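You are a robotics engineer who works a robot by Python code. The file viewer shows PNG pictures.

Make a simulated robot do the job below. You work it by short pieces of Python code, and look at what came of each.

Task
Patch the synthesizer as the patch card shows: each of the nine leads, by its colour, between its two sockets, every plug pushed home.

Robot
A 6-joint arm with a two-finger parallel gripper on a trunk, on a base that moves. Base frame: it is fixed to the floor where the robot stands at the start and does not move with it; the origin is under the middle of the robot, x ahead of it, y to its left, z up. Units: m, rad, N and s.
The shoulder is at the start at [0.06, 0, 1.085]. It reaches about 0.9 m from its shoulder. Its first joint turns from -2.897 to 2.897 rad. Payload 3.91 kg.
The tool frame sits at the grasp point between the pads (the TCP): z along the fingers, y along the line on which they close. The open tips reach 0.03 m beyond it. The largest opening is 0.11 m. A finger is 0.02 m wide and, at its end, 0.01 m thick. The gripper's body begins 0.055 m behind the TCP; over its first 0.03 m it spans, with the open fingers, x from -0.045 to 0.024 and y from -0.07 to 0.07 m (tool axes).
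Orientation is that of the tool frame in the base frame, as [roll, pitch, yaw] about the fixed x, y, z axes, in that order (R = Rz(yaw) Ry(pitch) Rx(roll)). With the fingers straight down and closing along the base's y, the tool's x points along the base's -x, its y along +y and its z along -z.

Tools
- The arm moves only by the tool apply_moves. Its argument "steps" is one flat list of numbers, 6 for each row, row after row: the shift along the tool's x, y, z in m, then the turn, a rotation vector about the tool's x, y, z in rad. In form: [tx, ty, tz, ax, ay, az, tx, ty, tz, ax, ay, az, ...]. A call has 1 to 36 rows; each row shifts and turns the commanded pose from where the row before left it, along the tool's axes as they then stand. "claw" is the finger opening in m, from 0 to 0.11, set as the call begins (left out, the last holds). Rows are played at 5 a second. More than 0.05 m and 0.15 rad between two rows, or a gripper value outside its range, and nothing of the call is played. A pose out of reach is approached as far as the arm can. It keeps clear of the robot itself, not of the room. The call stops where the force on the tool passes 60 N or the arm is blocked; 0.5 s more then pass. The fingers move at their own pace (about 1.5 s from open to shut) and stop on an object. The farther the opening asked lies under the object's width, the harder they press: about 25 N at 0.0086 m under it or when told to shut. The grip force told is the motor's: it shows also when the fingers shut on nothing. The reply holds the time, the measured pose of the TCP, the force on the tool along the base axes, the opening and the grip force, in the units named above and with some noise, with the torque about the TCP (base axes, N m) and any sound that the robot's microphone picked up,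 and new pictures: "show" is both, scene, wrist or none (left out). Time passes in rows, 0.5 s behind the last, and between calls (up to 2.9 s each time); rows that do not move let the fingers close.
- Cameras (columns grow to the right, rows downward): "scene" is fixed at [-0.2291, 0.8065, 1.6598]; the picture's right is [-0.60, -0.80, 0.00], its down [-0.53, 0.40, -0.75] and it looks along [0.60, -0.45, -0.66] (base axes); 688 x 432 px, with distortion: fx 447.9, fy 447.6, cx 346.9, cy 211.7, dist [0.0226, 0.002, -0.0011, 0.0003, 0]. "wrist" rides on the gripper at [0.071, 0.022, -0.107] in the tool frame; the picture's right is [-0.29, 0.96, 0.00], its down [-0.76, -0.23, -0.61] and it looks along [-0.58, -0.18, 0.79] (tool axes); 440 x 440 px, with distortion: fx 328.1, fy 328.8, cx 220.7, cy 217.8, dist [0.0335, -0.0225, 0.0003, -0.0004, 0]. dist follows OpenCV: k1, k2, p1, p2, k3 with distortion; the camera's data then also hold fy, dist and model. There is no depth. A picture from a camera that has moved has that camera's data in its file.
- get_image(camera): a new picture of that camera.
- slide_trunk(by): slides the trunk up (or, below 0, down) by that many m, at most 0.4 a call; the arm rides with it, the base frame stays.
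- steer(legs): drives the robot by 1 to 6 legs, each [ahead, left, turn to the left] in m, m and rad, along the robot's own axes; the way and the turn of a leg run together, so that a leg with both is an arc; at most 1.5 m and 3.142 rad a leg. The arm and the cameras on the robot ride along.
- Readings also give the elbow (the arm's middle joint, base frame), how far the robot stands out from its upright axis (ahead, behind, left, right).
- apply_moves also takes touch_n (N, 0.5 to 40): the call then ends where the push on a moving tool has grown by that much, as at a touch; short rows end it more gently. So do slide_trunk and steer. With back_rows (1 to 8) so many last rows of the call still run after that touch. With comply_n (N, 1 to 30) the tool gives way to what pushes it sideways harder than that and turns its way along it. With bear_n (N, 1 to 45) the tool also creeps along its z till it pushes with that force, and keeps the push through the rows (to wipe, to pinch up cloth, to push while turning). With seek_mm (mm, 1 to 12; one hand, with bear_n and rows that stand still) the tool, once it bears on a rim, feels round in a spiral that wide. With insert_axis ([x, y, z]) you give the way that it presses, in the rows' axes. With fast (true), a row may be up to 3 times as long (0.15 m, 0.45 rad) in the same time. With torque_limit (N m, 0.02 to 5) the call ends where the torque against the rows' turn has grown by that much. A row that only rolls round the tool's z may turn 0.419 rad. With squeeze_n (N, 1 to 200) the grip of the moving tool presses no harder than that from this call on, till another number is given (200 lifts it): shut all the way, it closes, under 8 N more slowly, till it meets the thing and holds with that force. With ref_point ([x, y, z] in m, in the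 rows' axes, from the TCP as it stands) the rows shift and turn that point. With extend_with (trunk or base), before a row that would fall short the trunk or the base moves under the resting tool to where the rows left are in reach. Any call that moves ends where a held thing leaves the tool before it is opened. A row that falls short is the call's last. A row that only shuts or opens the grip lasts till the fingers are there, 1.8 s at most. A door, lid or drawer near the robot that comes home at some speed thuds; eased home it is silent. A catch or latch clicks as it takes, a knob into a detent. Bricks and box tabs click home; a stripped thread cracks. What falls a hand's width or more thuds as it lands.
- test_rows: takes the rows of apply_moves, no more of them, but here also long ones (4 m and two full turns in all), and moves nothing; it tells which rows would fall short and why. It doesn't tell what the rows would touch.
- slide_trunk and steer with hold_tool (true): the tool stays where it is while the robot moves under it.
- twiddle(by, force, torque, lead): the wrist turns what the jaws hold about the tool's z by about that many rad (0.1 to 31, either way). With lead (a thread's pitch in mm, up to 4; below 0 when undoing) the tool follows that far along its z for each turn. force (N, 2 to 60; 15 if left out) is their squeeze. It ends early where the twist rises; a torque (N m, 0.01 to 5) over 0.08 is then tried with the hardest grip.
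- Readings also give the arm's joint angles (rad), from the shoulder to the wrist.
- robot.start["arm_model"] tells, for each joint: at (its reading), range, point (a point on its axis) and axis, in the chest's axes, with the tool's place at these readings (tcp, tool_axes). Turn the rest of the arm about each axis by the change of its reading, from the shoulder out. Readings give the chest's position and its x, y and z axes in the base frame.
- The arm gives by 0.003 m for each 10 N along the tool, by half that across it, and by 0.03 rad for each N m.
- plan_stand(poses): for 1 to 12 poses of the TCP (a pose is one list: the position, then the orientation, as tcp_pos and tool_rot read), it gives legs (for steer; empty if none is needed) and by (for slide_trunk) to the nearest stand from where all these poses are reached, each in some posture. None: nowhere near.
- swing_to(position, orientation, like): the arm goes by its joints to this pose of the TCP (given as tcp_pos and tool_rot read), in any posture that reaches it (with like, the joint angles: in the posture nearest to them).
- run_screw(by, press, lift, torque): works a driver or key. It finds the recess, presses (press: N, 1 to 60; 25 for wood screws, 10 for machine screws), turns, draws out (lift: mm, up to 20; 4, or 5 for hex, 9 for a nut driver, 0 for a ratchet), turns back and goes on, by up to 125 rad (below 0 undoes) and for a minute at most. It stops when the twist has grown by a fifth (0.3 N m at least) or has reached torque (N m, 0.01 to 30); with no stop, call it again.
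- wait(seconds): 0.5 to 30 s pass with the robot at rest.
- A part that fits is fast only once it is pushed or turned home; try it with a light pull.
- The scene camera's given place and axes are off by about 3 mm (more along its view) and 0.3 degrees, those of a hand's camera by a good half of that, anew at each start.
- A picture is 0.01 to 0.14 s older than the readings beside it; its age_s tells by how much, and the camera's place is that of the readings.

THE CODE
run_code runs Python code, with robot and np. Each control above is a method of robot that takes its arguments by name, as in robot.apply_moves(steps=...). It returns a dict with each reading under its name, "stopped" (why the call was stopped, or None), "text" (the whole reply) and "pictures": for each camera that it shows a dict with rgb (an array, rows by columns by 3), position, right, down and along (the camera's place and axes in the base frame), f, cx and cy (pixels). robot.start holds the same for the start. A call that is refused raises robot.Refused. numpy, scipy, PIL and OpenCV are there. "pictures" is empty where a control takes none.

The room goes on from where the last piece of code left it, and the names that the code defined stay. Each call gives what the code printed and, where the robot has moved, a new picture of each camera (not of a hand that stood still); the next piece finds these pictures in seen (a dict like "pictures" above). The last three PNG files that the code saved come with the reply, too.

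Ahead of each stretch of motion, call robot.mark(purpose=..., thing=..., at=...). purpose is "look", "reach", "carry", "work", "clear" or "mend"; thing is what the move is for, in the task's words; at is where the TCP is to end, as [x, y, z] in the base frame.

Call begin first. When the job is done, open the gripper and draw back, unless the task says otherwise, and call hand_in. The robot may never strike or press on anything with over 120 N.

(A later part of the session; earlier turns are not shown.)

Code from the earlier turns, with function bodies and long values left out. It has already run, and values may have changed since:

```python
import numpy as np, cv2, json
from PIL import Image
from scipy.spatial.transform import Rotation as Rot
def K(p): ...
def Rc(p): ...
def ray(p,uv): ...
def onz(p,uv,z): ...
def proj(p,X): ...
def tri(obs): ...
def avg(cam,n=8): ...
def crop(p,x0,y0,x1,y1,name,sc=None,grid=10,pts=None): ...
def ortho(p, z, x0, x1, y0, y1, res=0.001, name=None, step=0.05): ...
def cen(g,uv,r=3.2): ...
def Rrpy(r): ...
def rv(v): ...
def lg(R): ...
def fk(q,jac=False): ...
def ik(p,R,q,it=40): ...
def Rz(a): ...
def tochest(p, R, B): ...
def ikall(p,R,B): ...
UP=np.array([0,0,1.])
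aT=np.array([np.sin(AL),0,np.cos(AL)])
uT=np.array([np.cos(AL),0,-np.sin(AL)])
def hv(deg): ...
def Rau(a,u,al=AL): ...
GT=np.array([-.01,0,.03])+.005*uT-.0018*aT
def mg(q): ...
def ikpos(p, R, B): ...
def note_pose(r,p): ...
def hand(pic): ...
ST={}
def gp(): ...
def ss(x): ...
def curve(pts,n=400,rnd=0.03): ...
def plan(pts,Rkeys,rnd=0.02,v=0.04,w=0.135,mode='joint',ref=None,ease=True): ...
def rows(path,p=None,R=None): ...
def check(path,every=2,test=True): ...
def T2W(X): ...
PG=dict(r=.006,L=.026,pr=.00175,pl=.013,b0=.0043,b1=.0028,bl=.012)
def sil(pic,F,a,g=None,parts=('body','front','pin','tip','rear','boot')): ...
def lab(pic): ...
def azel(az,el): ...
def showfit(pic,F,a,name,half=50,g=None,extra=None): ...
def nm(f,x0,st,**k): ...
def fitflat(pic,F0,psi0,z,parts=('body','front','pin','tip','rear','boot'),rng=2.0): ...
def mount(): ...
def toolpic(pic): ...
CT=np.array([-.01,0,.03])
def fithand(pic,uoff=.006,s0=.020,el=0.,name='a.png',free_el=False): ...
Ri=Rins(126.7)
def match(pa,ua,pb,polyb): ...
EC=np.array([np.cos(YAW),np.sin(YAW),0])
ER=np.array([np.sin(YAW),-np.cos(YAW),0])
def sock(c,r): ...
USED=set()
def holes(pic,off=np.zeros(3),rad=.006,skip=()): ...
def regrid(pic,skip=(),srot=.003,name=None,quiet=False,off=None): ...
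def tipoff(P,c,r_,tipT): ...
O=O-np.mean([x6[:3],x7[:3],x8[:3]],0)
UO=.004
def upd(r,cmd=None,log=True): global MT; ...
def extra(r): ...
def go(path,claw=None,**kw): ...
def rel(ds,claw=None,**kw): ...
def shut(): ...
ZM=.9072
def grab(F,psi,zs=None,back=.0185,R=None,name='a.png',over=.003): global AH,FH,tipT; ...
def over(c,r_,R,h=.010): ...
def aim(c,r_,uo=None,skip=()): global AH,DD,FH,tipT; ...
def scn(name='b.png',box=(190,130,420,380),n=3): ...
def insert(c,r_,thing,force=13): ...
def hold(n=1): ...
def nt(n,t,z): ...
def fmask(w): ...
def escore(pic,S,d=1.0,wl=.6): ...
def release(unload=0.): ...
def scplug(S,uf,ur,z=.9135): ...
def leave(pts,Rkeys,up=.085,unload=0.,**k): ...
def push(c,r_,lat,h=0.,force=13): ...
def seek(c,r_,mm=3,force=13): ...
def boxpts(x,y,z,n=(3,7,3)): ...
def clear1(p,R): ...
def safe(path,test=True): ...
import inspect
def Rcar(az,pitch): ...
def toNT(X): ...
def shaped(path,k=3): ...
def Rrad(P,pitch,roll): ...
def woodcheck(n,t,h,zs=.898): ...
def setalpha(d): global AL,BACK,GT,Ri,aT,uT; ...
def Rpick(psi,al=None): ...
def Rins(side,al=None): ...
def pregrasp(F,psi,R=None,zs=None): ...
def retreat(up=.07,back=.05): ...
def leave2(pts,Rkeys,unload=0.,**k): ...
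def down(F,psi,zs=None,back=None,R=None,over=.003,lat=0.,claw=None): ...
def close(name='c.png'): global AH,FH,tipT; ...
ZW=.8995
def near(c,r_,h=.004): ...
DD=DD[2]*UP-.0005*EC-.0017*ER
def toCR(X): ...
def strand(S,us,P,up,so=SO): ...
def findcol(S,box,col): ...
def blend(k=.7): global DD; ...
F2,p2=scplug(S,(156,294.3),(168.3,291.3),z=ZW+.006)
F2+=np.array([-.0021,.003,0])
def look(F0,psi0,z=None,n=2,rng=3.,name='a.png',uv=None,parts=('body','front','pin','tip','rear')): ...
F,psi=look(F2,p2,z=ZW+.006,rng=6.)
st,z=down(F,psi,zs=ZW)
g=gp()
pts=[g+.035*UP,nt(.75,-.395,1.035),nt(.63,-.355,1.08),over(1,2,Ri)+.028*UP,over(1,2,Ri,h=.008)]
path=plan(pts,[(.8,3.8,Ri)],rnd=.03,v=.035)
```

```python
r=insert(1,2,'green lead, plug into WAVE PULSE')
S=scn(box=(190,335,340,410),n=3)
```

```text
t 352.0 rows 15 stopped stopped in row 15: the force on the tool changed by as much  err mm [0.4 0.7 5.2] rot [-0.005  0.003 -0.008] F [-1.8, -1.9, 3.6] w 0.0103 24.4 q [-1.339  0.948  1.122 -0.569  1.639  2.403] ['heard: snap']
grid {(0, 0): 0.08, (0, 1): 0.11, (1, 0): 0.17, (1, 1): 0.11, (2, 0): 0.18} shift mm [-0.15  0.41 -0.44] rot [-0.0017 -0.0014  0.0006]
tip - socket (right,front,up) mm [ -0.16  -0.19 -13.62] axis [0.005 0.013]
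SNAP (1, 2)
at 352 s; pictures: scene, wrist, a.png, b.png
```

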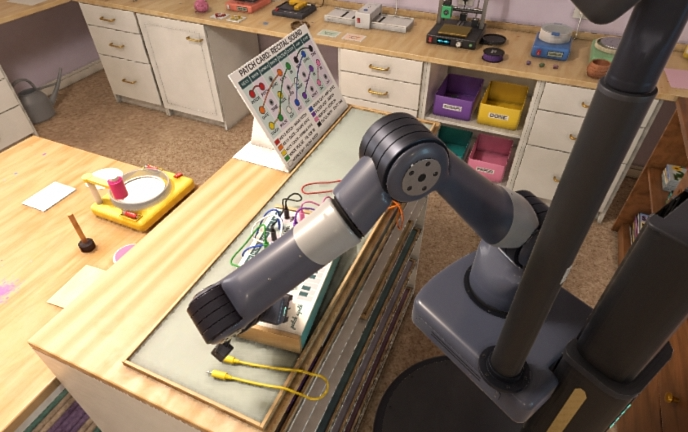

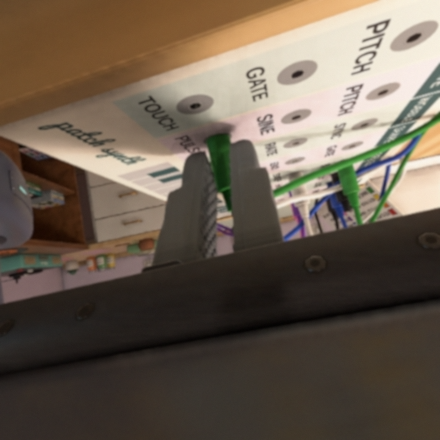

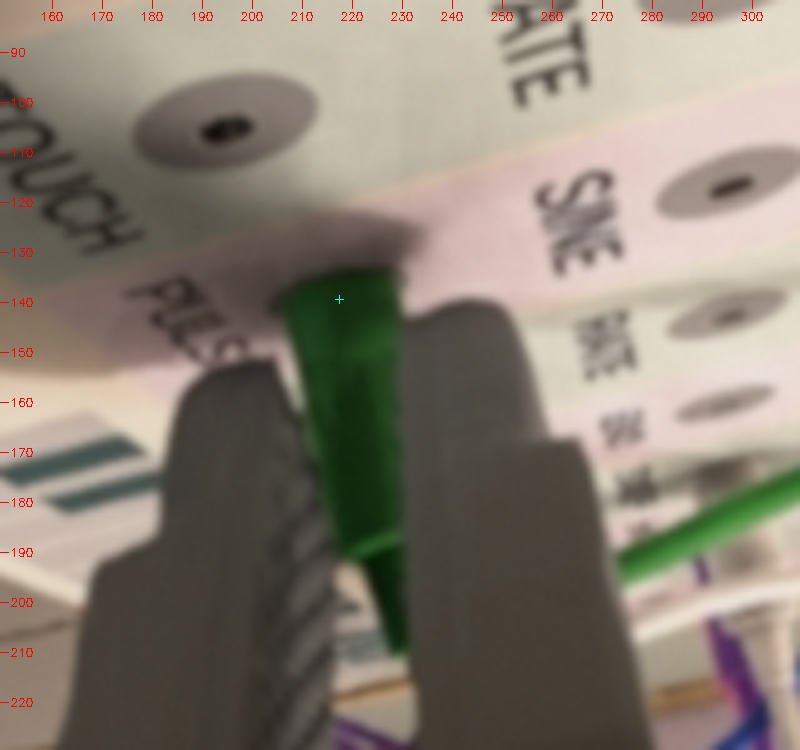

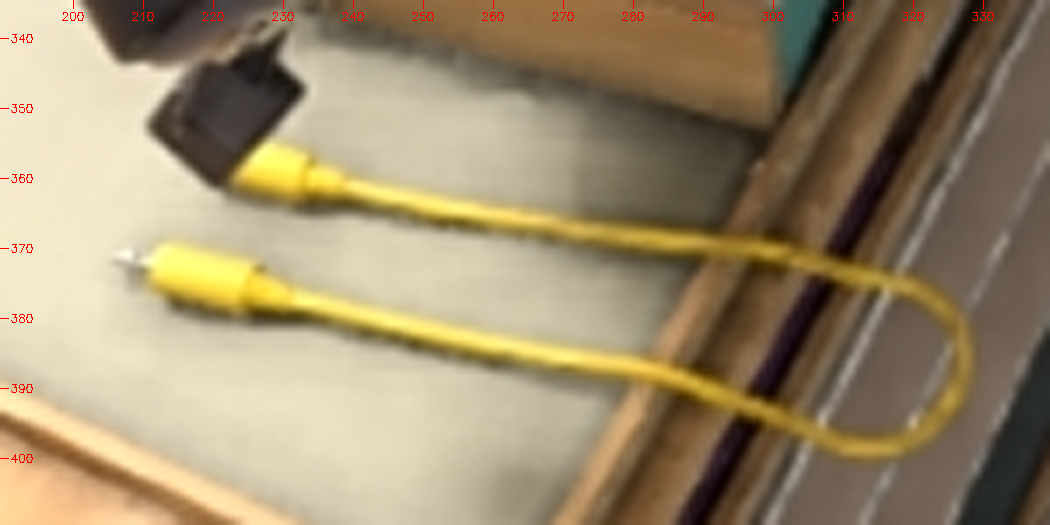

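```python
def crm(X): X=np.array(X);return np.round([(X-O)@EC,(X-O)@ER,X[2]],3)
SOff=np.array([.5,1.8])
for nm_,uv in [('back-left top',(205,315)),('front-left top',(301,336))]: print(nm_,crm(onz(S,np.array(uv)-SOff,.9545)))
print('front-left foot',crm(onz(S,np.array((300.5,353.5))-SOff,ZM)))
def scp2(S,uf,ur,z=ZM+.006):
    A=onz(S,np.array(uf)-SOff,z);B=onz(S,np.array(ur)-SOff,z);d=A-B;psi=np.degrees(np.arctan2(d[1],d[0]));F=(A+B)/2+.013*hv(psi);print('plug',F.round(3),toNT(F),crm(F),round(psi),np.linalg.norm(d).round(3));return F,psi
YL,pL=scp2(S,(211.5,372.3),(225,375.8));YR,pR=scp2(S,(219.5,356.8),(233,359.3))
print('hairpin',crm(onz(S,(327,386),.915)),toNT(onz(S,(327,386),.915)))
def flip(q):
    q=q.copy();q[3]-=np.pi*np.sign(q[3]);q[4]*=-1;q[5]-=np.pi*np.sign(q[5]);return q
HB=np.array([[x,y,z] for x in np.linspace(-.045,.024,8) for y in np.linspace(-.07,.07,15) for z in np.linspace(-.055,-.125,8)])
def synclear(p,R,H=HB):
    X=H@R.T+p;c=(X-O)@EC;r_=(X-O)@ER
    d=np.c_[-.045-c,r_-.155,X[:,2]-.956];out=np.linalg.norm(np.maximum(d,0),axis=1);return np.where(out>0,out,d.max(1)).min()
for nm_,Y in (('left',YL),('right',YR)):
  for al in (35,45,50,55):
    setalpha(al);row=[]
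    for h in (38,33,28,23):
        R=Rpick(h);G=Y-BACK*hv(38);G[2]=.9135;p=G-R@GT;row.append(round(synclear(p,R)*1e3))
    print(nm_,al,row,ikpos(p,R,ST['B']).round(2))
setalpha(45)
```

```text
back-left top [-0.036 -0.044  0.954]
front-left top [-0.029  0.147  0.954]
front-left foot [-0.036  0.145  0.907]
plug [0.251 0.749 0.913] [ 0.586 -0.53   0.913] [-0.119  0.007  0.913] 38 0.026
plug [0.271 0.725 0.913] [ 0.591 -0.498  0.913] [-0.087  0.006  0.913] 42 0.026
hairpin [-0.09   0.216  0.915] [ 0.382 -0.474  0.915]
left 35 [1, 8, 15, 22] [-1.56  0.96  1.43 -1.37  0.87 -0.96]
left 45 [2, 8, 15, 22] [-1.51  0.92  1.39 -1.11  0.79 -1.22]
left 50 [2, 9, 15, 22] [-1.49  0.9   1.37 -0.96  0.76 -1.37]
left 55 [3, 9, 16, 23] [-1.46  0.89  1.33 -0.81  0.76 -1.52]
right 35 [-27, -22, -15, -8] [-1.52  0.92  1.52 -1.44  0.83 -0.89]
right 45 [-12, -12, -12, -6] [-1.47  0.87  1.48 -1.18  0.74 -1.17]
right 50 [-5, -5, -5, -5] [-1.44  0.86  1.46 -1.02  0.71 -1.34]
right 55 [2, 2, 2, 2] [-1.42  0.85  1.42 -0.85  0.71 -1.51]
at 352 s; pictures: none, as the robot has not moved
```

```python
def synclear(p,R,H=HB):
    X=H@R.T+p;c=(X-O)@EC;r_=(X-O)@ER
    d=np.c_[-.036-c,r_-.148,X[:,2]-.955];out=np.linalg.norm(np.maximum(d,0),axis=1);return np.where(out>0,out,d.max(1)).min()
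for al in (35,40,45,50):
    setalpha(al);row=[]
    for h in (38,33,30,27,24):
        R=Rpick(h);G=YR-BACK*hv(40);G[2]=.9135;p=G-R@GT;row.append(round(synclear(p,R)*1e3))
    print(al,row)
setalpha(45)
def fkb(q):
    B=ST['B'];p,R=fk(q)[:2];return Rz(B[2])@p+np.array([B[0],B[1],B[3]]),Rz(B[2])@R
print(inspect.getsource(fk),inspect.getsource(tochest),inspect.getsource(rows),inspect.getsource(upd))
p_,R_=fkb(ST['q']);print((p_-ST['pm']).round(4),lg(R_@ST['Rm'].T).round(4))
```

```text
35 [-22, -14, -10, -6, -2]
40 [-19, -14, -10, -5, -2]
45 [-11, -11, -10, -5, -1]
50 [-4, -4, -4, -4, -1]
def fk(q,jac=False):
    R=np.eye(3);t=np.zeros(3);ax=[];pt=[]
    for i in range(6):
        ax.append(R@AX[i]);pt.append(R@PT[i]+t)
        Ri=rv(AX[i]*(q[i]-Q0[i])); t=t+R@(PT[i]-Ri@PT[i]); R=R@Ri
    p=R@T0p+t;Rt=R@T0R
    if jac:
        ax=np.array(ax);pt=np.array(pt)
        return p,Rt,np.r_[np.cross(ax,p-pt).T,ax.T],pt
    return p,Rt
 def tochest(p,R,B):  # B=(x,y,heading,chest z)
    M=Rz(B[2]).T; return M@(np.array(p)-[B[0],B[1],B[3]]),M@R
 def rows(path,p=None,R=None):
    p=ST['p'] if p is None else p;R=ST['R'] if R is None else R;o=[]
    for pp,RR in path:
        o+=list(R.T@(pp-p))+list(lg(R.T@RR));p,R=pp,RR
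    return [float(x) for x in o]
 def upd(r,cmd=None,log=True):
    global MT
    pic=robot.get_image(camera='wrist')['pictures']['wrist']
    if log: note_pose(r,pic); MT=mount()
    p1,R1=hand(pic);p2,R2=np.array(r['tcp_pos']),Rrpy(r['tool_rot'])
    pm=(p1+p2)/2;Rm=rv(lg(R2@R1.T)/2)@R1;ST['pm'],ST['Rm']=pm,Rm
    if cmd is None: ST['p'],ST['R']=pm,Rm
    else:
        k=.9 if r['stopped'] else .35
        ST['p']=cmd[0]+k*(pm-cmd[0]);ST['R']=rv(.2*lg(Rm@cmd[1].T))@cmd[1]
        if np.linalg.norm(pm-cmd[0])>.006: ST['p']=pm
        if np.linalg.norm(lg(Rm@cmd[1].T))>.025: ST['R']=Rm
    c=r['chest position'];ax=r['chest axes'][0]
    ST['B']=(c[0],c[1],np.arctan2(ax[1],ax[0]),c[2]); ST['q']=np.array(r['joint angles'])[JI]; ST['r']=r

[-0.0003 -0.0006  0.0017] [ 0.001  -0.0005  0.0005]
at 352 s; pictures: none, as the robot has not moved
```

```python
def solve3(qw,G,ref,q3):
    q=np.r_[q3,qw]
    for it in range(30):
        p,R=fkb(q);e=G-(p+R@ref)
        if np.linalg.norm(e)<1e-6: break
        J=np.zeros((3,3))
        for k in range(3):
            d=q.copy();d[k]+=1e-5;p2,R2=fkb(d);J[:,k]=(p2+R2@ref-p-R@ref)/1e-5
        q[:3]+=np.clip(np.linalg.solve(J,e),-.3,.3)
    return q
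def qof(G,R,fl):
    q=ikpos(G-R@GT,R,ST['B']);return flip(q) if fl else q
def planq(pts,a,b,Rb,fa,fb,rnd=.02,v=.035,w=.135,dq=.2,bow=0.):
    """wrist joints go straight from waypoint a to b; fa, fb: flipped wrist at the start, the end"""
    P,dk=curve([gp()]+list(pts),rnd=rnd);n=len(P);sa,sb=np.interp([a,b],np.arange(len(dk)),dk);ia,ib=int(round(sa*(n-1))),int(round(sb*(n-1)))
    Ra=ST['R'];qa=qof(P[ia],Ra,fa);qb=qof(P[ib],Rb,fb);Rs=[];Q=[];q=qa
    Ea=lg(Ra@fkb(qa)[1].T);Eb=lg(Rb@fkb(qb)[1].T)
    for i in range(n):
        if i<=ia: Rs.append(Ra);Q.append(qof(P[i],Ra,fa));continue
        if i>=ib: Rs.append(Rb);Q.append(qof(P[i],Rb,fb));continue
        x=(i-ia)/(ib-ia);x=.5*x+.5*ss(x)
        qw=qa[3:]+(qb[3:]-qa[3:])*x;qw[1]+=bow*np.sin(np.pi*x)
        q=solve3(qw,P[i],GT,q[:3]);Q.append(q)
        Rs.append(rv(Ea*max(0,1-3*x)+Eb*max(0,3*x-2))@fkb(q)[1])
    Rs=np.array(Rs);Q=np.array(Q);T=P-Rs@GT
    dl=np.linalg.norm(np.diff(T,axis=0),axis=1)/v; dr=Rot.from_matrix(np.einsum('nij,nkj->nik',Rs[1:],Rs[:-1])).magnitude()/w
    c=np.r_[0,np.cumsum(np.maximum((dl**3+dr**3)**(1/3),np.abs(np.diff(Q,axis=0)).max(1)/dq)+1e-9)]
    N=int(np.ceil(c[-1]+1.2));wt=np.ones(N);wt[0]=.5;wt[-1]=.35;out=[];qs=[]
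    for x in np.cumsum(wt)/wt.sum()*c[-1]:
        f=min(np.interp(x,c,np.arange(n)),n-1-1e-9);i=int(f);f-=i
        out.append((T[i]*(1-f)+T[i+1]*f,rv(lg(Rs[i+1]@Rs[i].T)*f)@Rs[i]));qs.append(Q[i]*(1-f)+Q[i+1]*f)
    return out,np.array(qs)
z=ST['R'][:,2]
setalpha(57);print(BACK)
pre,Rp=pregrasp(YR,40);print('clear at grip',synclear(np.r_[(YR-BACK*hv(40))[:2],.9135]-Rp@GT,Rp))
g=gp()
pts=[g-.035*z,g-.06*z+.035*UP,nt(.56,-.49,1.04),pre+.04*UP,pre]
pq,qs=planq(pts,1.3,4,Rp,False,True,rnd=.03,bow=-.25)
path=release()+pq
print(len(path));print(robot.test_rows(steps=rows(path[:36]))['text'])
for i in range(0,len(pq),2):
    p,R=pq[i];print(i,toNT(p+R@GT),qs[i].round(2),'z',R[:,2].round(2),(clear1(p,R)[0]*1e3).round(0))
```

```text
0.02430188263188756
clear at grip 0.005724632049835088
26
every row is in reach
0 [ 0.536 -0.377  0.99 ] [-1.35  0.94  1.09 -0.57  1.67  2.39] z [ 0.42 -0.57 -0.71] [ 80.  67.  85. 539.]
2 [ 0.535 -0.399  1.024] [-1.35  0.87  1.05 -0.48  1.67  2.33] z [ 0.36 -0.48 -0.8 ] [136. 114. 124. 560.]
4 [ 0.535 -0.407  1.033] [-1.29  0.74  1.13 -0.31  1.5   2.26] z [ 0.23 -0.29 -0.93] [180. 140. 133. 548.]
6 [ 0.536 -0.414  1.04 ] [-1.21  0.64  1.23 -0.12  1.31  2.19] z [ 0.1  -0.07 -0.99] [198. 157. 134. 535.]
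8 [ 0.538 -0.423  1.044] [-1.13  0.55  1.35  0.09  1.1   2.1 ] z [-0.01  0.16 -0.99] [200. 159. 127. 523.]
10 [ 0.541 -0.433  1.046] [-1.07  0.49  1.49  0.33  0.88  2.01] z [-0.07  0.38 -0.92] [188. 147. 115. 509.]
12 [ 0.545 -0.445  1.046] [-1.04  0.44  1.63  0.6   0.63  1.9 ] z [-0.05  0.58 -0.81] [172. 131. 100. 494.]
14 [ 0.549 -0.459  1.043] [-1.08  0.43  1.75  0.95  0.35  1.76] z [ 0.06  0.71 -0.7 ] [155. 114.  86. 496.]
16 [ 0.554 -0.473  1.036] [-1.19  0.45  1.8   1.34  0.07  1.6 ] z [ 0.23  0.73 -0.64] [141. 100.  79. 513.]
18 [ 0.558 -0.483  1.024] [-1.3   0.5   1.76  1.74 -0.18  1.44] z [ 0.37  0.66 -0.65] [131.  91.  83. 528.]
20 [ 0.56  -0.489  1.005] [-1.36  0.57  1.65  2.13 -0.4   1.28] z [ 0.45  0.52 -0.72] [121.  83.  73. 541.]
22 [ 0.561 -0.492  0.978] [-1.36  0.66  1.52  2.47 -0.58  1.15] z [ 0.43  0.37 -0.83] [109.  69.  63. 545.]
24 [ 0.561 -0.493  0.935] [-1.36  0.75  1.52  2.4  -0.52  1.25] z [ 0.42  0.35 -0.84] [ 67.  30.  44. 536.]
at 352 s; pictures: scene, wrist
```

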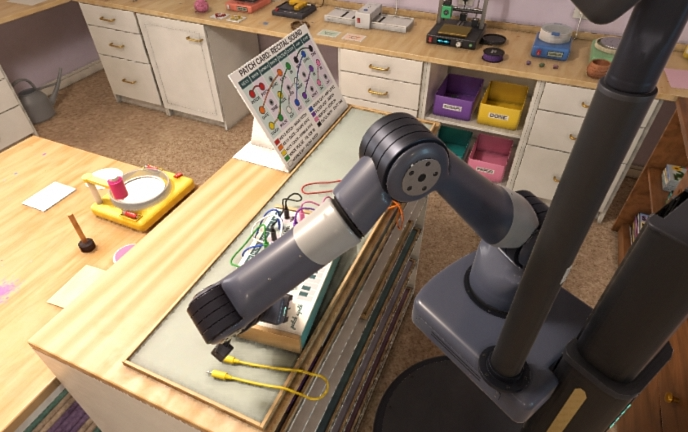

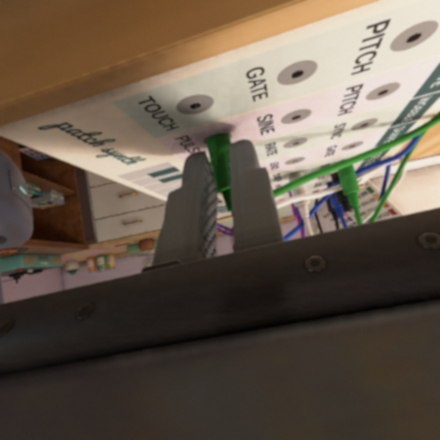

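```python
robot.mark(purpose='reach',thing='yellow lead, first plug',at=[float(x) for x in path[-1][0]])
go(path,claw=.022)
F,psi=look(YR,41,rng=6.)
S=scn(box=(170,180,400,420),n=3)
```

```text
t 358.4 rows 26 stopped  err mm [2.1 0.4 1. ] rot [ 0.002 -0.002  0.005] F [-0.8, 0.3, 0.9] w 0.0221 0.1 q [-1.358  0.744  1.524  2.4   -0.513  1.243] []
plug [0.2695 0.7243 0.9122] [ 0.59  -0.499  0.912] 39.9 score 3.94 shift [-1.6 -0.8 -0. ]
at 358 s; pictures: scene, wrist, a.png, b.png
```

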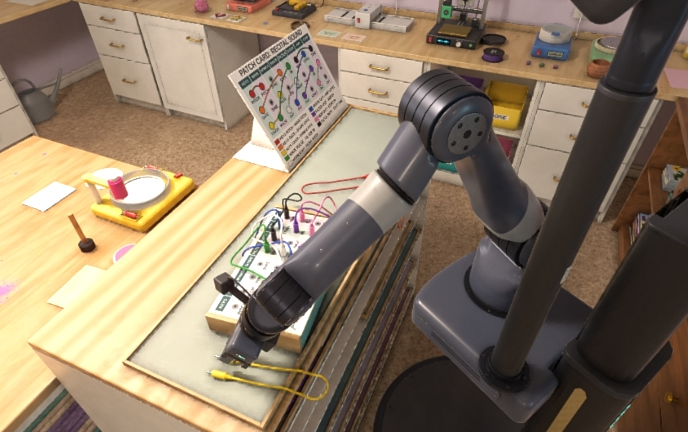

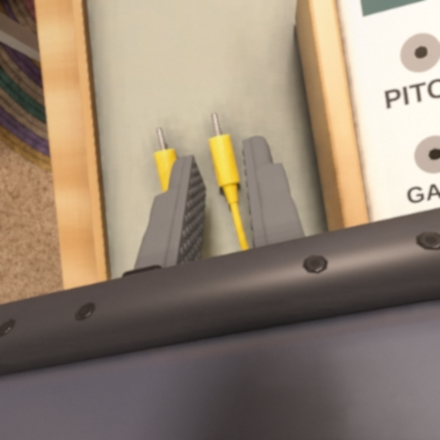

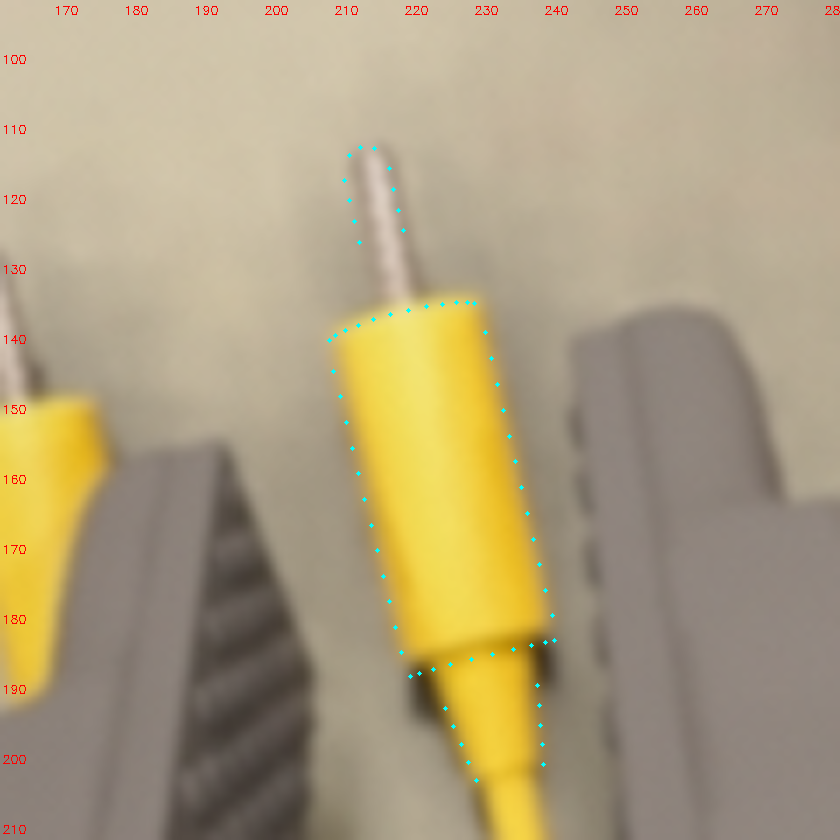

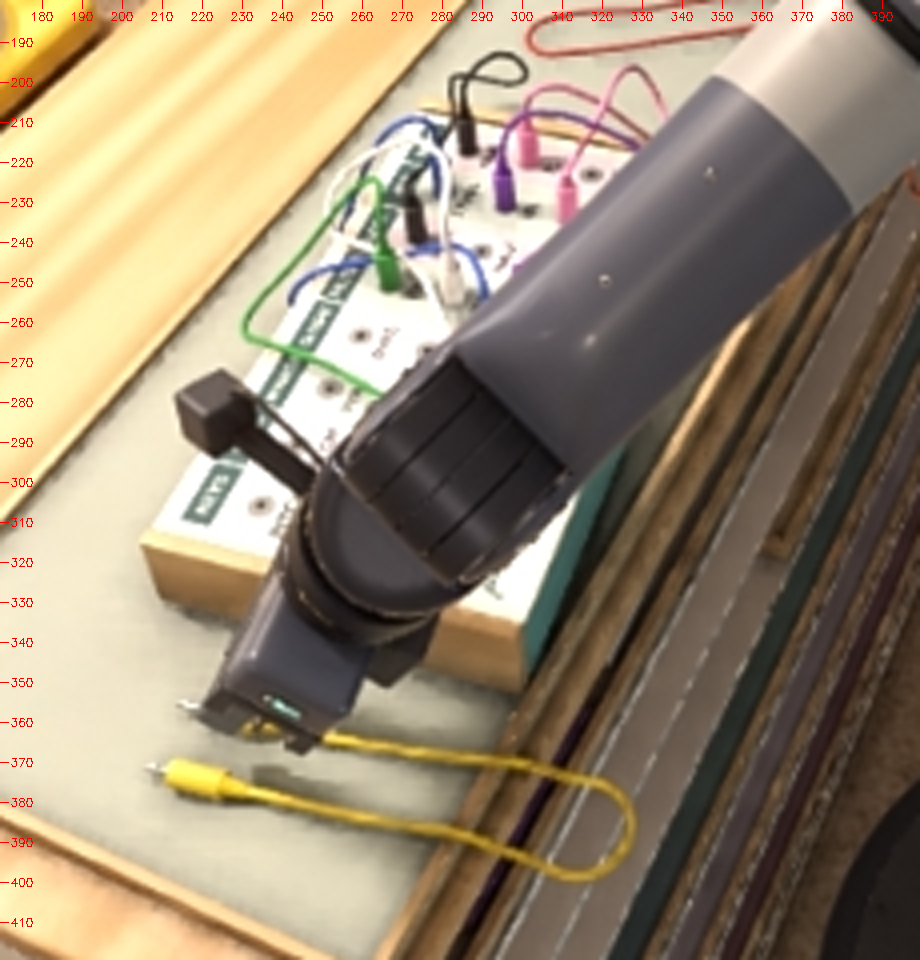

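```python
st,z=down(F,psi,back=.0235)
if st and z<.916: close()
```

```text
t 361.2 rows 11 stopped stopped in row 11: the force on the tool changed by as much  err mm [-1.1 -1.   4.2] rot [-0.001 -0.003  0.   ] F [0.3, 0.4, -0.1] w 0.0221 0.2 q [-1.356  0.798  1.515  2.342 -0.487  1.314] []
grip z 0.9132
t 361.7 rows 1 stopped  err mm [1.5 1.  0.2] rot [ 0.    -0.002  0.   ] F [0.3, 0.5, 1.7] w 0.0103 24.7 q [-1.358  0.801  1.511  2.344 -0.489  1.311] []
in hand: s,y,yaw [21.49  1.34 -2.21] score 3.5 tip px [207.1 110. ]
at 362 s; pictures: scene, wrist, c.png
```

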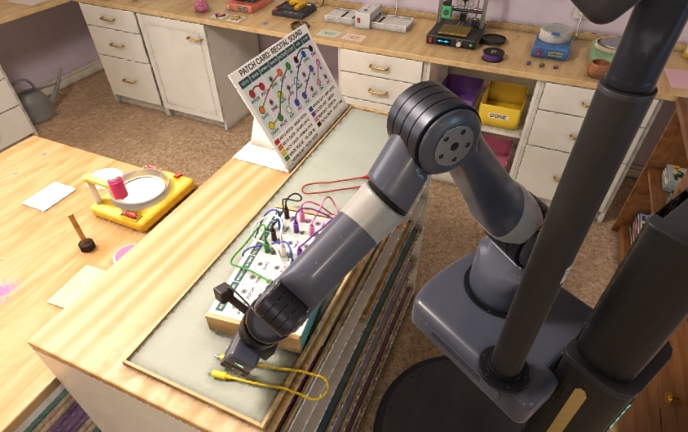

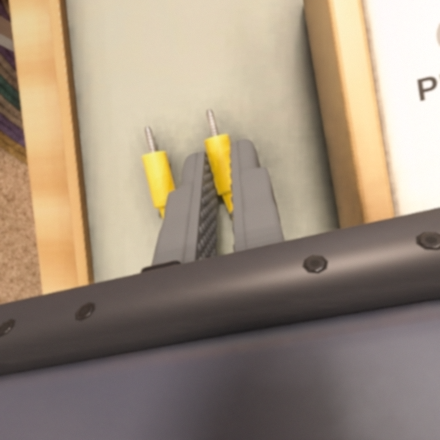

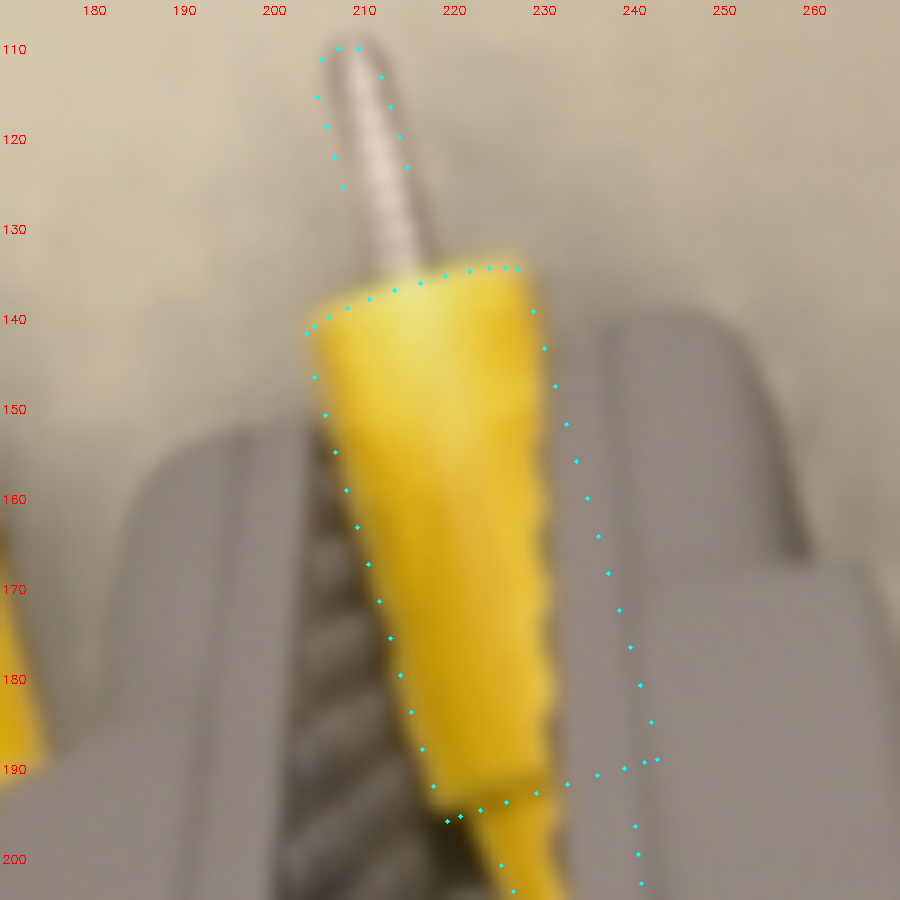

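```python
FH=CT+UO*uT+aT*.0217+np.array([0,.0012,0]);AH=aT+np.array([0,-.008,0]);AH/=np.linalg.norm(AH);tipT=FH+PG['pl']*AH
print(proj(toolpic(ST['W']),tipT))
g=gp();e=over(0,2,Ri,h=.008);print(toNT(e))
pts=[g+.045*UP,nt(.555,-.49,1.005),nt(.535,-.445,1.03),e+.022*UP,e]
path,qs=planq(pts,.9,4.2,Ri,True,False,rnd=.025,v=.03,bow=-.25)
print(len(path));print(robot.test_rows(steps=rows(path[:36]))['text'])
for i in range(0,len(path),2):
    p,R=path[i];print(i,toNT(p+R@GT),qs[i].round(2),'plug',(R@AH).round(2),(clear1(p,R)[0]*1e3).round(0))
p,R=path[-1];print('seated clear',(clear1(p-.022*UP,R)[0]*1e3).round(0),qs[-1].round(2))
```

```text
[209.25807635 108.82274723]
[ 0.532 -0.404  0.998]
26
every row is in reach
0 [ 0.566 -0.494  0.927] [-1.36  0.77  1.51  2.39 -0.51  1.26] plug [0.76 0.65 0.  ] [ 59.  24.  44. 534.]
2 [ 0.562 -0.492  0.967] [-1.36  0.67  1.58  2.28 -0.46  1.26] plug [0.68 0.73 0.09] [ 91.  51.  49. 540.]
4 [ 0.559 -0.489  0.985] [-1.33  0.6   1.71  1.91 -0.26  1.39] plug [0.49 0.85 0.2 ] [100.  60.  51. 529.]
6 [ 0.554 -0.483  0.999] [-1.24  0.54  1.78  1.53 -0.02  1.54] plug [0.26 0.93 0.24] [109.  68.  60. 516.]
8 [ 0.549 -0.475  1.009] [-1.13  0.51  1.76  1.14  0.24  1.69] plug [0.03 0.98 0.21] [122.  81.  57. 500.]
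10 [ 0.545 -0.465  1.016] [-1.07  0.51  1.66  0.78  0.52  1.82] plug [-0.2   0.97  0.09] [139.  98.  68. 494.]
12 [ 0.541 -0.456  1.02 ] [-1.07  0.54  1.52  0.49  0.77  1.93] plug [-0.38  0.92 -0.09] [157. 116.  85. 506.]
14 [ 0.539 -0.447  1.022] [-1.12  0.59  1.38  0.24  1.    2.03] plug [-0.49  0.82 -0.3 ] [173. 132. 101. 528.]
16 [ 0.537 -0.439  1.023] [-1.19  0.66  1.24  0.01  1.22  2.11] plug [-0.51  0.68 -0.52] [186. 145. 116. 540.]
18 [ 0.535 -0.431  1.022] [-1.27  0.75  1.13 -0.19  1.42  2.19] plug [-0.46  0.52 -0.72] [176. 140. 126. 554.]
20 [ 0.534 -0.424  1.02 ] [-1.34  0.85  1.03 -0.37  1.6   2.26] plug [-0.34  0.34 -0.88] [154. 125. 132. 569.]
22 [ 0.533 -0.417  1.016] [-1.4   0.96  0.94 -0.53  1.77  2.32] plug [-0.18  0.16 -0.97] [110. 106. 130. 582.]
24 [ 0.532 -0.409  1.007] [-1.43  1.08  0.89 -0.68  1.92  2.38] plug [-0.01 -0.   -1.  ] [ 65.  81. 121. 584.]
seated clear [ 34.  54. 100. 574.] [-1.43  1.08  0.91 -0.68  1.89  2.39]
at 362 s; pictures: scene, wrist
```

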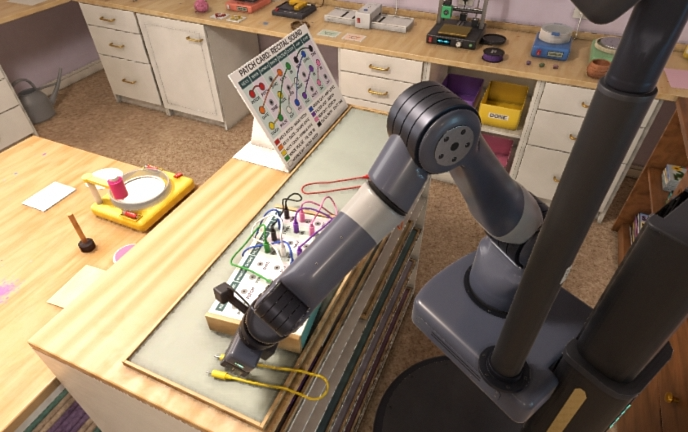

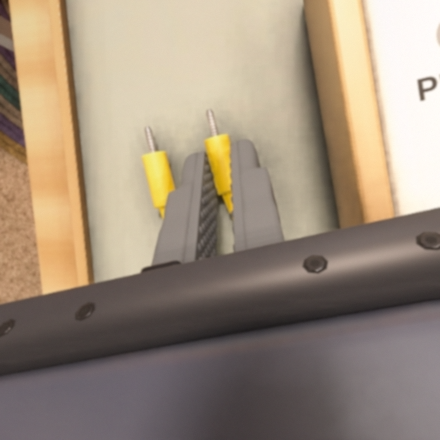

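```python
robot.mark(purpose='carry',thing='yellow lead, first plug',at=[float(x) for x in path[-1][0]])
go(path)
def aim(c,r_,uo=None,skip=()):
    global FH,AH,tipT,DD
    W=avg('wrist',3);ST['W']=W;P,x=regrid(W,skip=skip);ST['P']=P
    FH,AH=fithand(W,uoff=UO if uo is None else uo,s0=BACK-.002,name=None);tipT=FH+PG['pl']*AH
    DD=tipoff(P,c,r_,tipT)
    S=sil(toolpic(W),FH,AH,None,('front','pin','tip'))
    U=np.r_[proj(toolpic(W),S[:,0]),proj(P,[sock(i,j) for i in range(max(0,c-1),min(8,c+3)) for j in range(3)])]
    im=cv2.resize(W['rgb'][0:240,100:400],None,fx=4,fy=4,interpolation=cv2.INTER_CUBIC)
    for u,v in U:
        if abs(u)<1e3 and abs(v)<1e3: cv2.circle(im,(int((u-100+.5)*4),int((v+.5)*4)),2,(0,255,255),-1)
    Image.fromarray(im).save('a.png')
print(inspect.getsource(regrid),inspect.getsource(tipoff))
aim(0,2)
```

```text
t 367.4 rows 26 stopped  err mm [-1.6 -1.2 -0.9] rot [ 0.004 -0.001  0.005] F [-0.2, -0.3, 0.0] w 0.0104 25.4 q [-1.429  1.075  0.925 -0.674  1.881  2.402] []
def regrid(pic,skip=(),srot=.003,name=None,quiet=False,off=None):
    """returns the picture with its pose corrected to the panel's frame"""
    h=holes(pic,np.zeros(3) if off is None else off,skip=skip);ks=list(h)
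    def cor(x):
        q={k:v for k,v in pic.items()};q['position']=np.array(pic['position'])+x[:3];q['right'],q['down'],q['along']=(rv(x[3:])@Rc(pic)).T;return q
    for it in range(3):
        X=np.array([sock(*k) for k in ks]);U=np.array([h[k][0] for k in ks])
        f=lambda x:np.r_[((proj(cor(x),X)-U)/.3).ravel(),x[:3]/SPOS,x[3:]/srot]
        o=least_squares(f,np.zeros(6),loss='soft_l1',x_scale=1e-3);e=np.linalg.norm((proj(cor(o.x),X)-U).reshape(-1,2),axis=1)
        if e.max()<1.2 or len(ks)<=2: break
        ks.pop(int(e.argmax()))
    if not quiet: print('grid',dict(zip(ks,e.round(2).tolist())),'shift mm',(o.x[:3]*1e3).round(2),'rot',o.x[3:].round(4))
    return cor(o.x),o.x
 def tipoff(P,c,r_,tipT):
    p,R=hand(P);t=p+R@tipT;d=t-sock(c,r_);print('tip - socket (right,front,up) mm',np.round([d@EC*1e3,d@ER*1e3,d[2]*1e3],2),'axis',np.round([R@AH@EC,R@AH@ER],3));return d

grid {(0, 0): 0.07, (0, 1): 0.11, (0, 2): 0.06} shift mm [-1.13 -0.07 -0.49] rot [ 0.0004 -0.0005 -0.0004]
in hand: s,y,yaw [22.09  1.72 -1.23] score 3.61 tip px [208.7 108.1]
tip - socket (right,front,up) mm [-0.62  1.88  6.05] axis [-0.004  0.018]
at 368 s; pictures: scene, wrist, a.png
```

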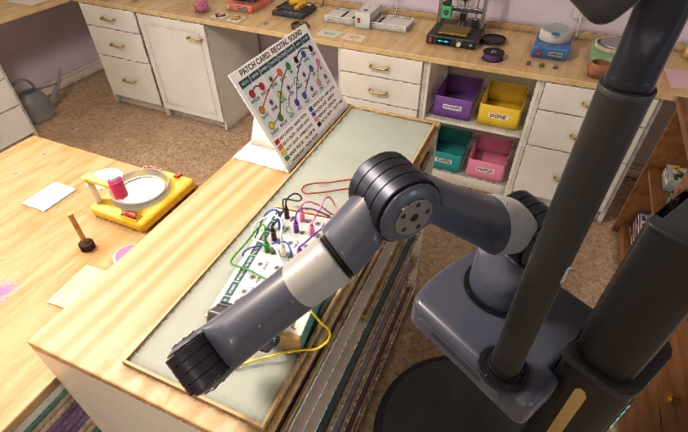

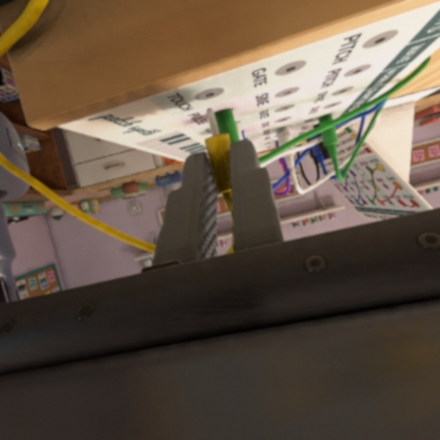

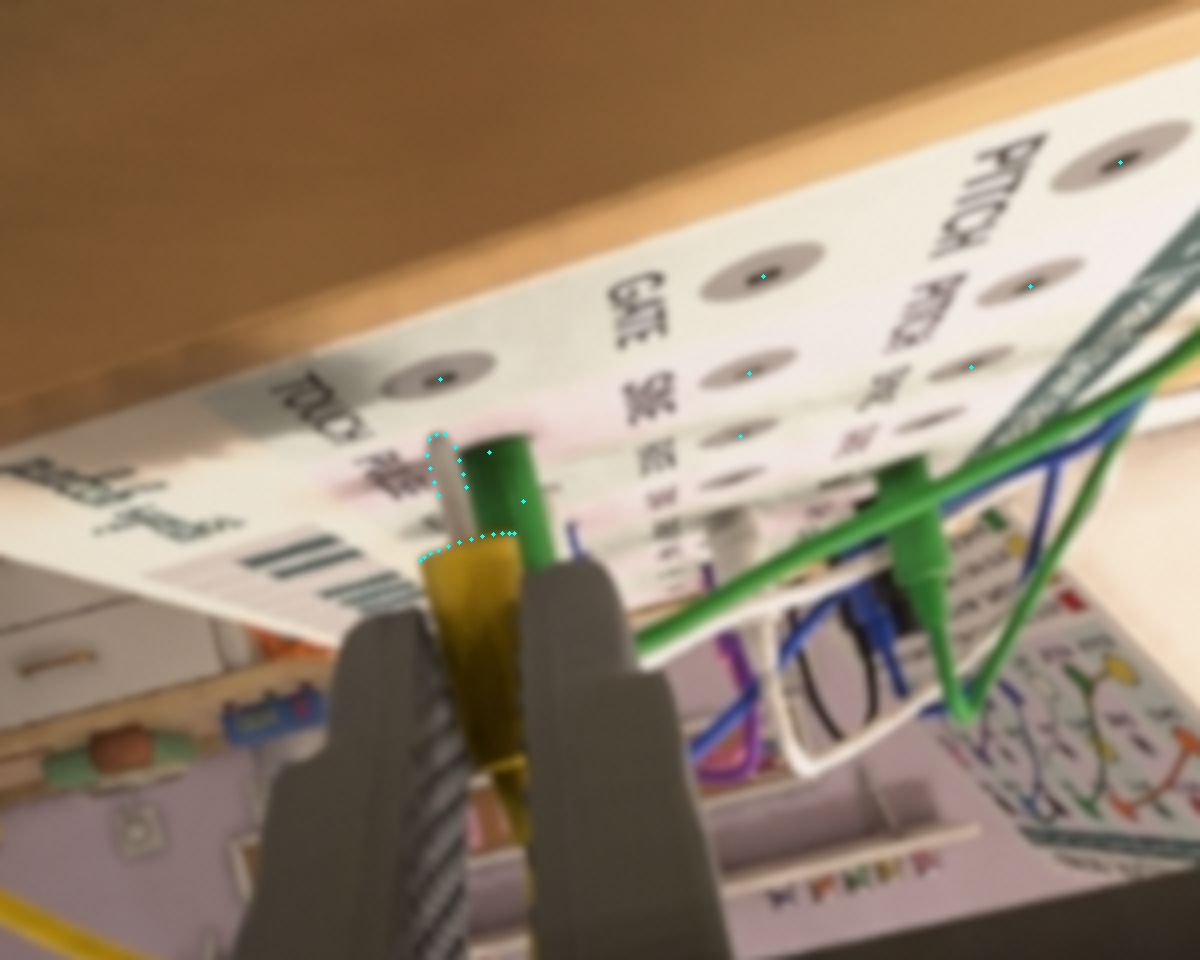

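```python
blend(1.0)
r=insert(0,2,'yellow lead, plug into KEYS TOUCH')
S=scn(box=(160,290,350,420),n=2)
```

```text
use [-0.6   0.6   6.05]
t 371.7 rows 15 stopped  err mm [-0.9  1.5  5.6] rot [ 0.002 -0.004  0.001] F [-2.1, 1.9, 9.9] w 0.0104 24.7 q [-1.428  1.114  0.92  -0.672  1.859  2.423] ['heard: snap']
Traceback (most recent call last):
  File "code33", line 8, in insert
    W=avg('wrist',2);P,x=regrid(W,skip=[(c,r_)]);tipoff(P,c,r_,tipT);ST['W']=W;ST['P']=P
                         ~~~~~~^^^^^^^^^^^^^^^^^
  File "code22", line 39, in regrid
    o=least_squares(f,np.zeros(6),loss='soft_l1',x_scale=1e-3);e=np.linalg.norm((proj(cor(o.x),X)-U).reshape(-1,2),axis=1)
  File "code22", line 38, in <lambda>
    f=lambda x:np.r_[((proj(cor(x),X)-U)/.3).ravel(),x[:3]/SPOS,x[3:]/srot]
                       ~~~~^^^^^^^^^^
  File "code2", line 21, in proj
    uv=uv.reshape(-1,2)
       ^^^^^^^^^^
AttributeError: 'NoneType' object has no attribute 'reshape'
at 372 s; pictures: scene, wrist
```

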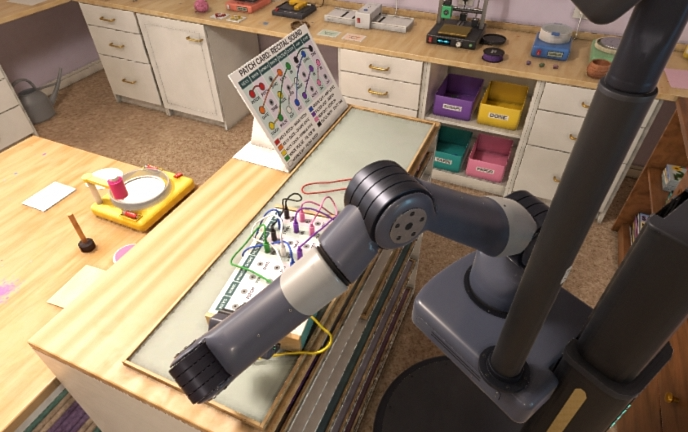

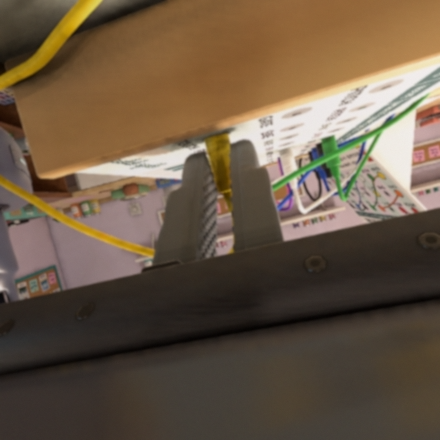

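```python
USED.add((0,2))
W=avg('wrist',3);ST['W']=W;tipoff(W,0,2,tipT);crop(W,160,90,300,220,'a.png',grid=10,pts=proj(W,[sock(0,2)]))
S=scn(box=(160,290,350,420),n=3)
for uv in [(5,80),(30,68),(60,35),(95,3)]: print(uv,crm(onz(W,uv,ZM+.003)),crm(onz(W,uv,ZM+.01)))
for uv in [(275,356),(300,352),(320,352)]: print(uv,crm(onz(S,np.array(uv)-SOff,ZM+.003)))
```

```text
tip - socket (right,front,up) mm [ -0.47  -0.16 -12.16] axis [0.002 0.018]
(5, 80) [-0.024  0.156  0.91 ] [-0.037  0.146  0.917]
(30, 68) [-0.026  0.141  0.91 ] [-0.038  0.133  0.917]
(60, 35) [-0.039  0.117  0.91 ] [-0.05   0.111  0.917]
(95, 3) [-0.048  0.098  0.91 ] [-0.059  0.094  0.917]
(275, 356) [-0.056  0.102  0.91 ]
(300, 352) [-0.035  0.144  0.91 ]
(320, 352) [-0.025  0.18   0.91 ]
at 376 s; pictures: a.png, b.png
```

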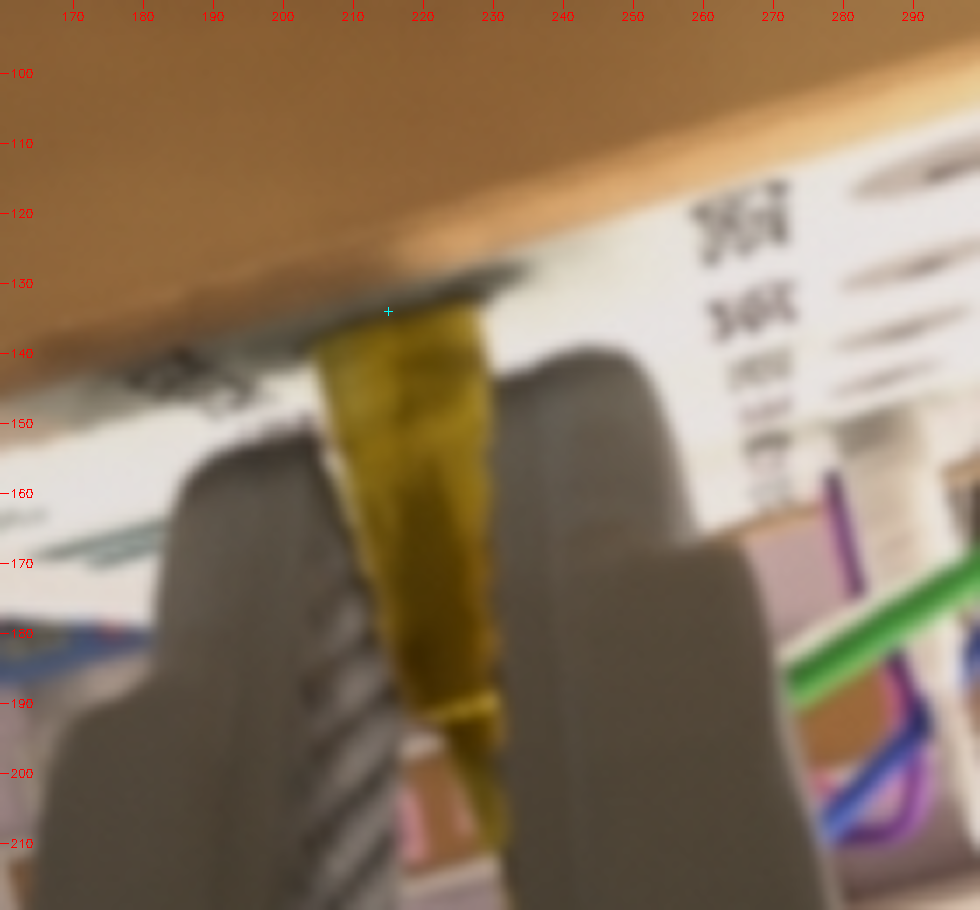

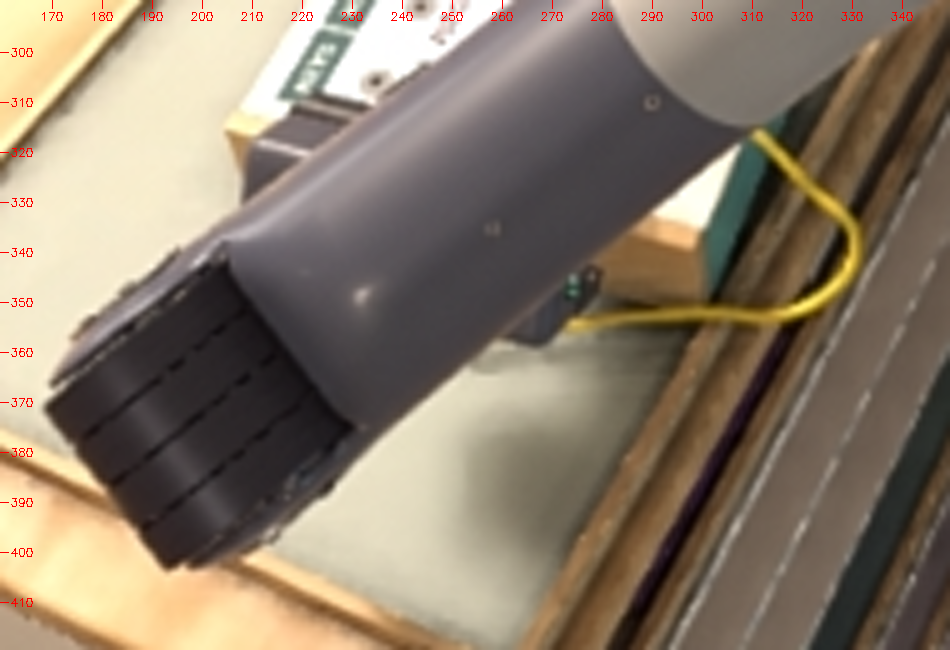

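```python
ST['p']=ST['p']-.35*np.array([-.0009,.0015,.0056])
print(ST['p']-ST['pm'])
z=ST['R'][:,2];g=gp()+.005*UP
Rm_=Rpick(86,np.radians(52));tgt=nt(.56,-.495,1.015)
pts=[g-.035*z,g-.05*z+.03*UP,tgt]
path=leave2(pts,[(1.2,3,Rm_)],unload=.005,rnd=.02,v=.03)
safe(path)
for i,(p,R) in list(enumerate(path))[::2]:
    G=p+R@GT;print(i,toNT(G),ikpos(p,R,ST['B']).round(2),(clear1(p,R)[0]*1e3).round(0))
print(ikpos(*path[-1],ST['B']).round(2))
```

```text
[ 0.00090195 -0.00150885 -0.00559534]
rows 18 clear table,synth,plugs,card mm [ 35.  54.  66. 515.] at [ 0  0 17 16] | min elbow 0.79 min j6 0.42 max j6 1.96 max|j5| 0.67 max|j7| 2.42 step 0.14
every row is in reach
0 [ 0.532 -0.403  0.977] [-1.43  1.11  0.92 -0.67  1.86  2.42] [ 35.  54.  68. 573.]
2 [ 0.528 -0.434  1.006] [-1.46  1.13  0.79 -0.67  1.96  2.37] [ 66.  97. 110. 608.]
4 [ 0.528 -0.441  1.019] [-1.42  1.    0.85 -0.5   1.83  2.32] [117. 122. 124. 604.]
6 [ 0.53  -0.448  1.025] [-1.36  0.89  0.93 -0.32  1.67  2.3 ] [163. 139. 129. 589.]
8 [ 0.534 -0.455  1.027] [-1.29  0.79  1.03 -0.14  1.48  2.3 ] [182. 148. 126. 573.]
10 [ 0.538 -0.462  1.027] [-1.22  0.7   1.16  0.03  1.26  2.3 ] [190. 149. 116. 556.]
12 [ 0.544 -0.47   1.024] [-1.16  0.63  1.3   0.19  1.02  2.31] [177. 136. 102. 539.]
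14 [ 0.55  -0.48   1.021] [-1.13  0.58  1.45  0.36  0.75  2.32] [161. 120.  86. 521.]
16 [ 0.558 -0.492  1.016] [-1.15  0.56  1.57  0.52  0.47  2.35] [143. 102.  69. 515.]
[-1.15  0.56  1.59  0.54  0.42  2.36]
at 376 s; pictures: scene, wrist
```

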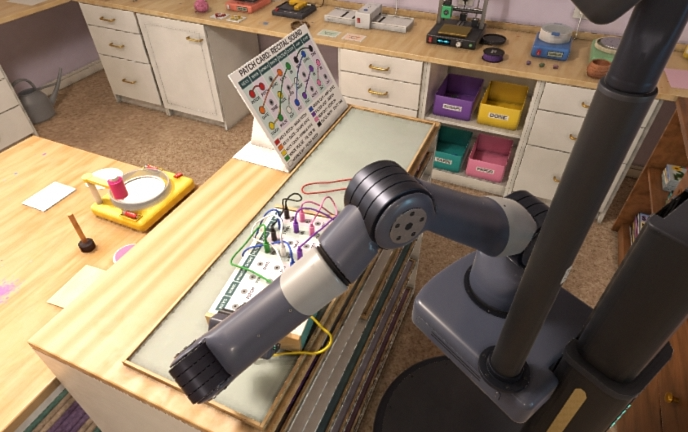

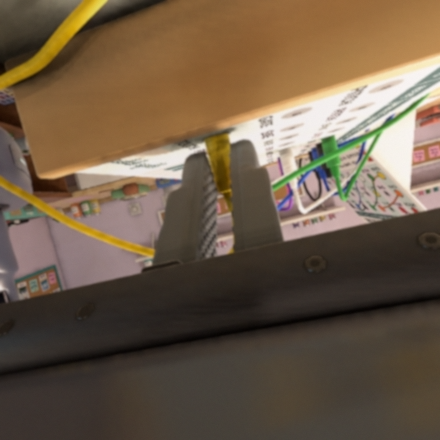

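```python
robot.mark(purpose='reach',thing='yellow lead, second plug',at=[float(x) for x in path[-1][0]])
go(path,claw=.022)
W=avg('wrist',2);ST['W']=W
S=scn(box=(170,220,400,420),n=3)
```

```text
t 380.1 rows 18 stopped  err mm [ 0.3 -0.2  1.8] rot [ 0.001  0.003 -0.002] F [-0.3, -0.2, 0.3] w 0.0225 0.0 q [-1.155  0.553  1.588  0.546  0.419  2.361] []
at 380 s; pictures: scene, wrist, b.png
```

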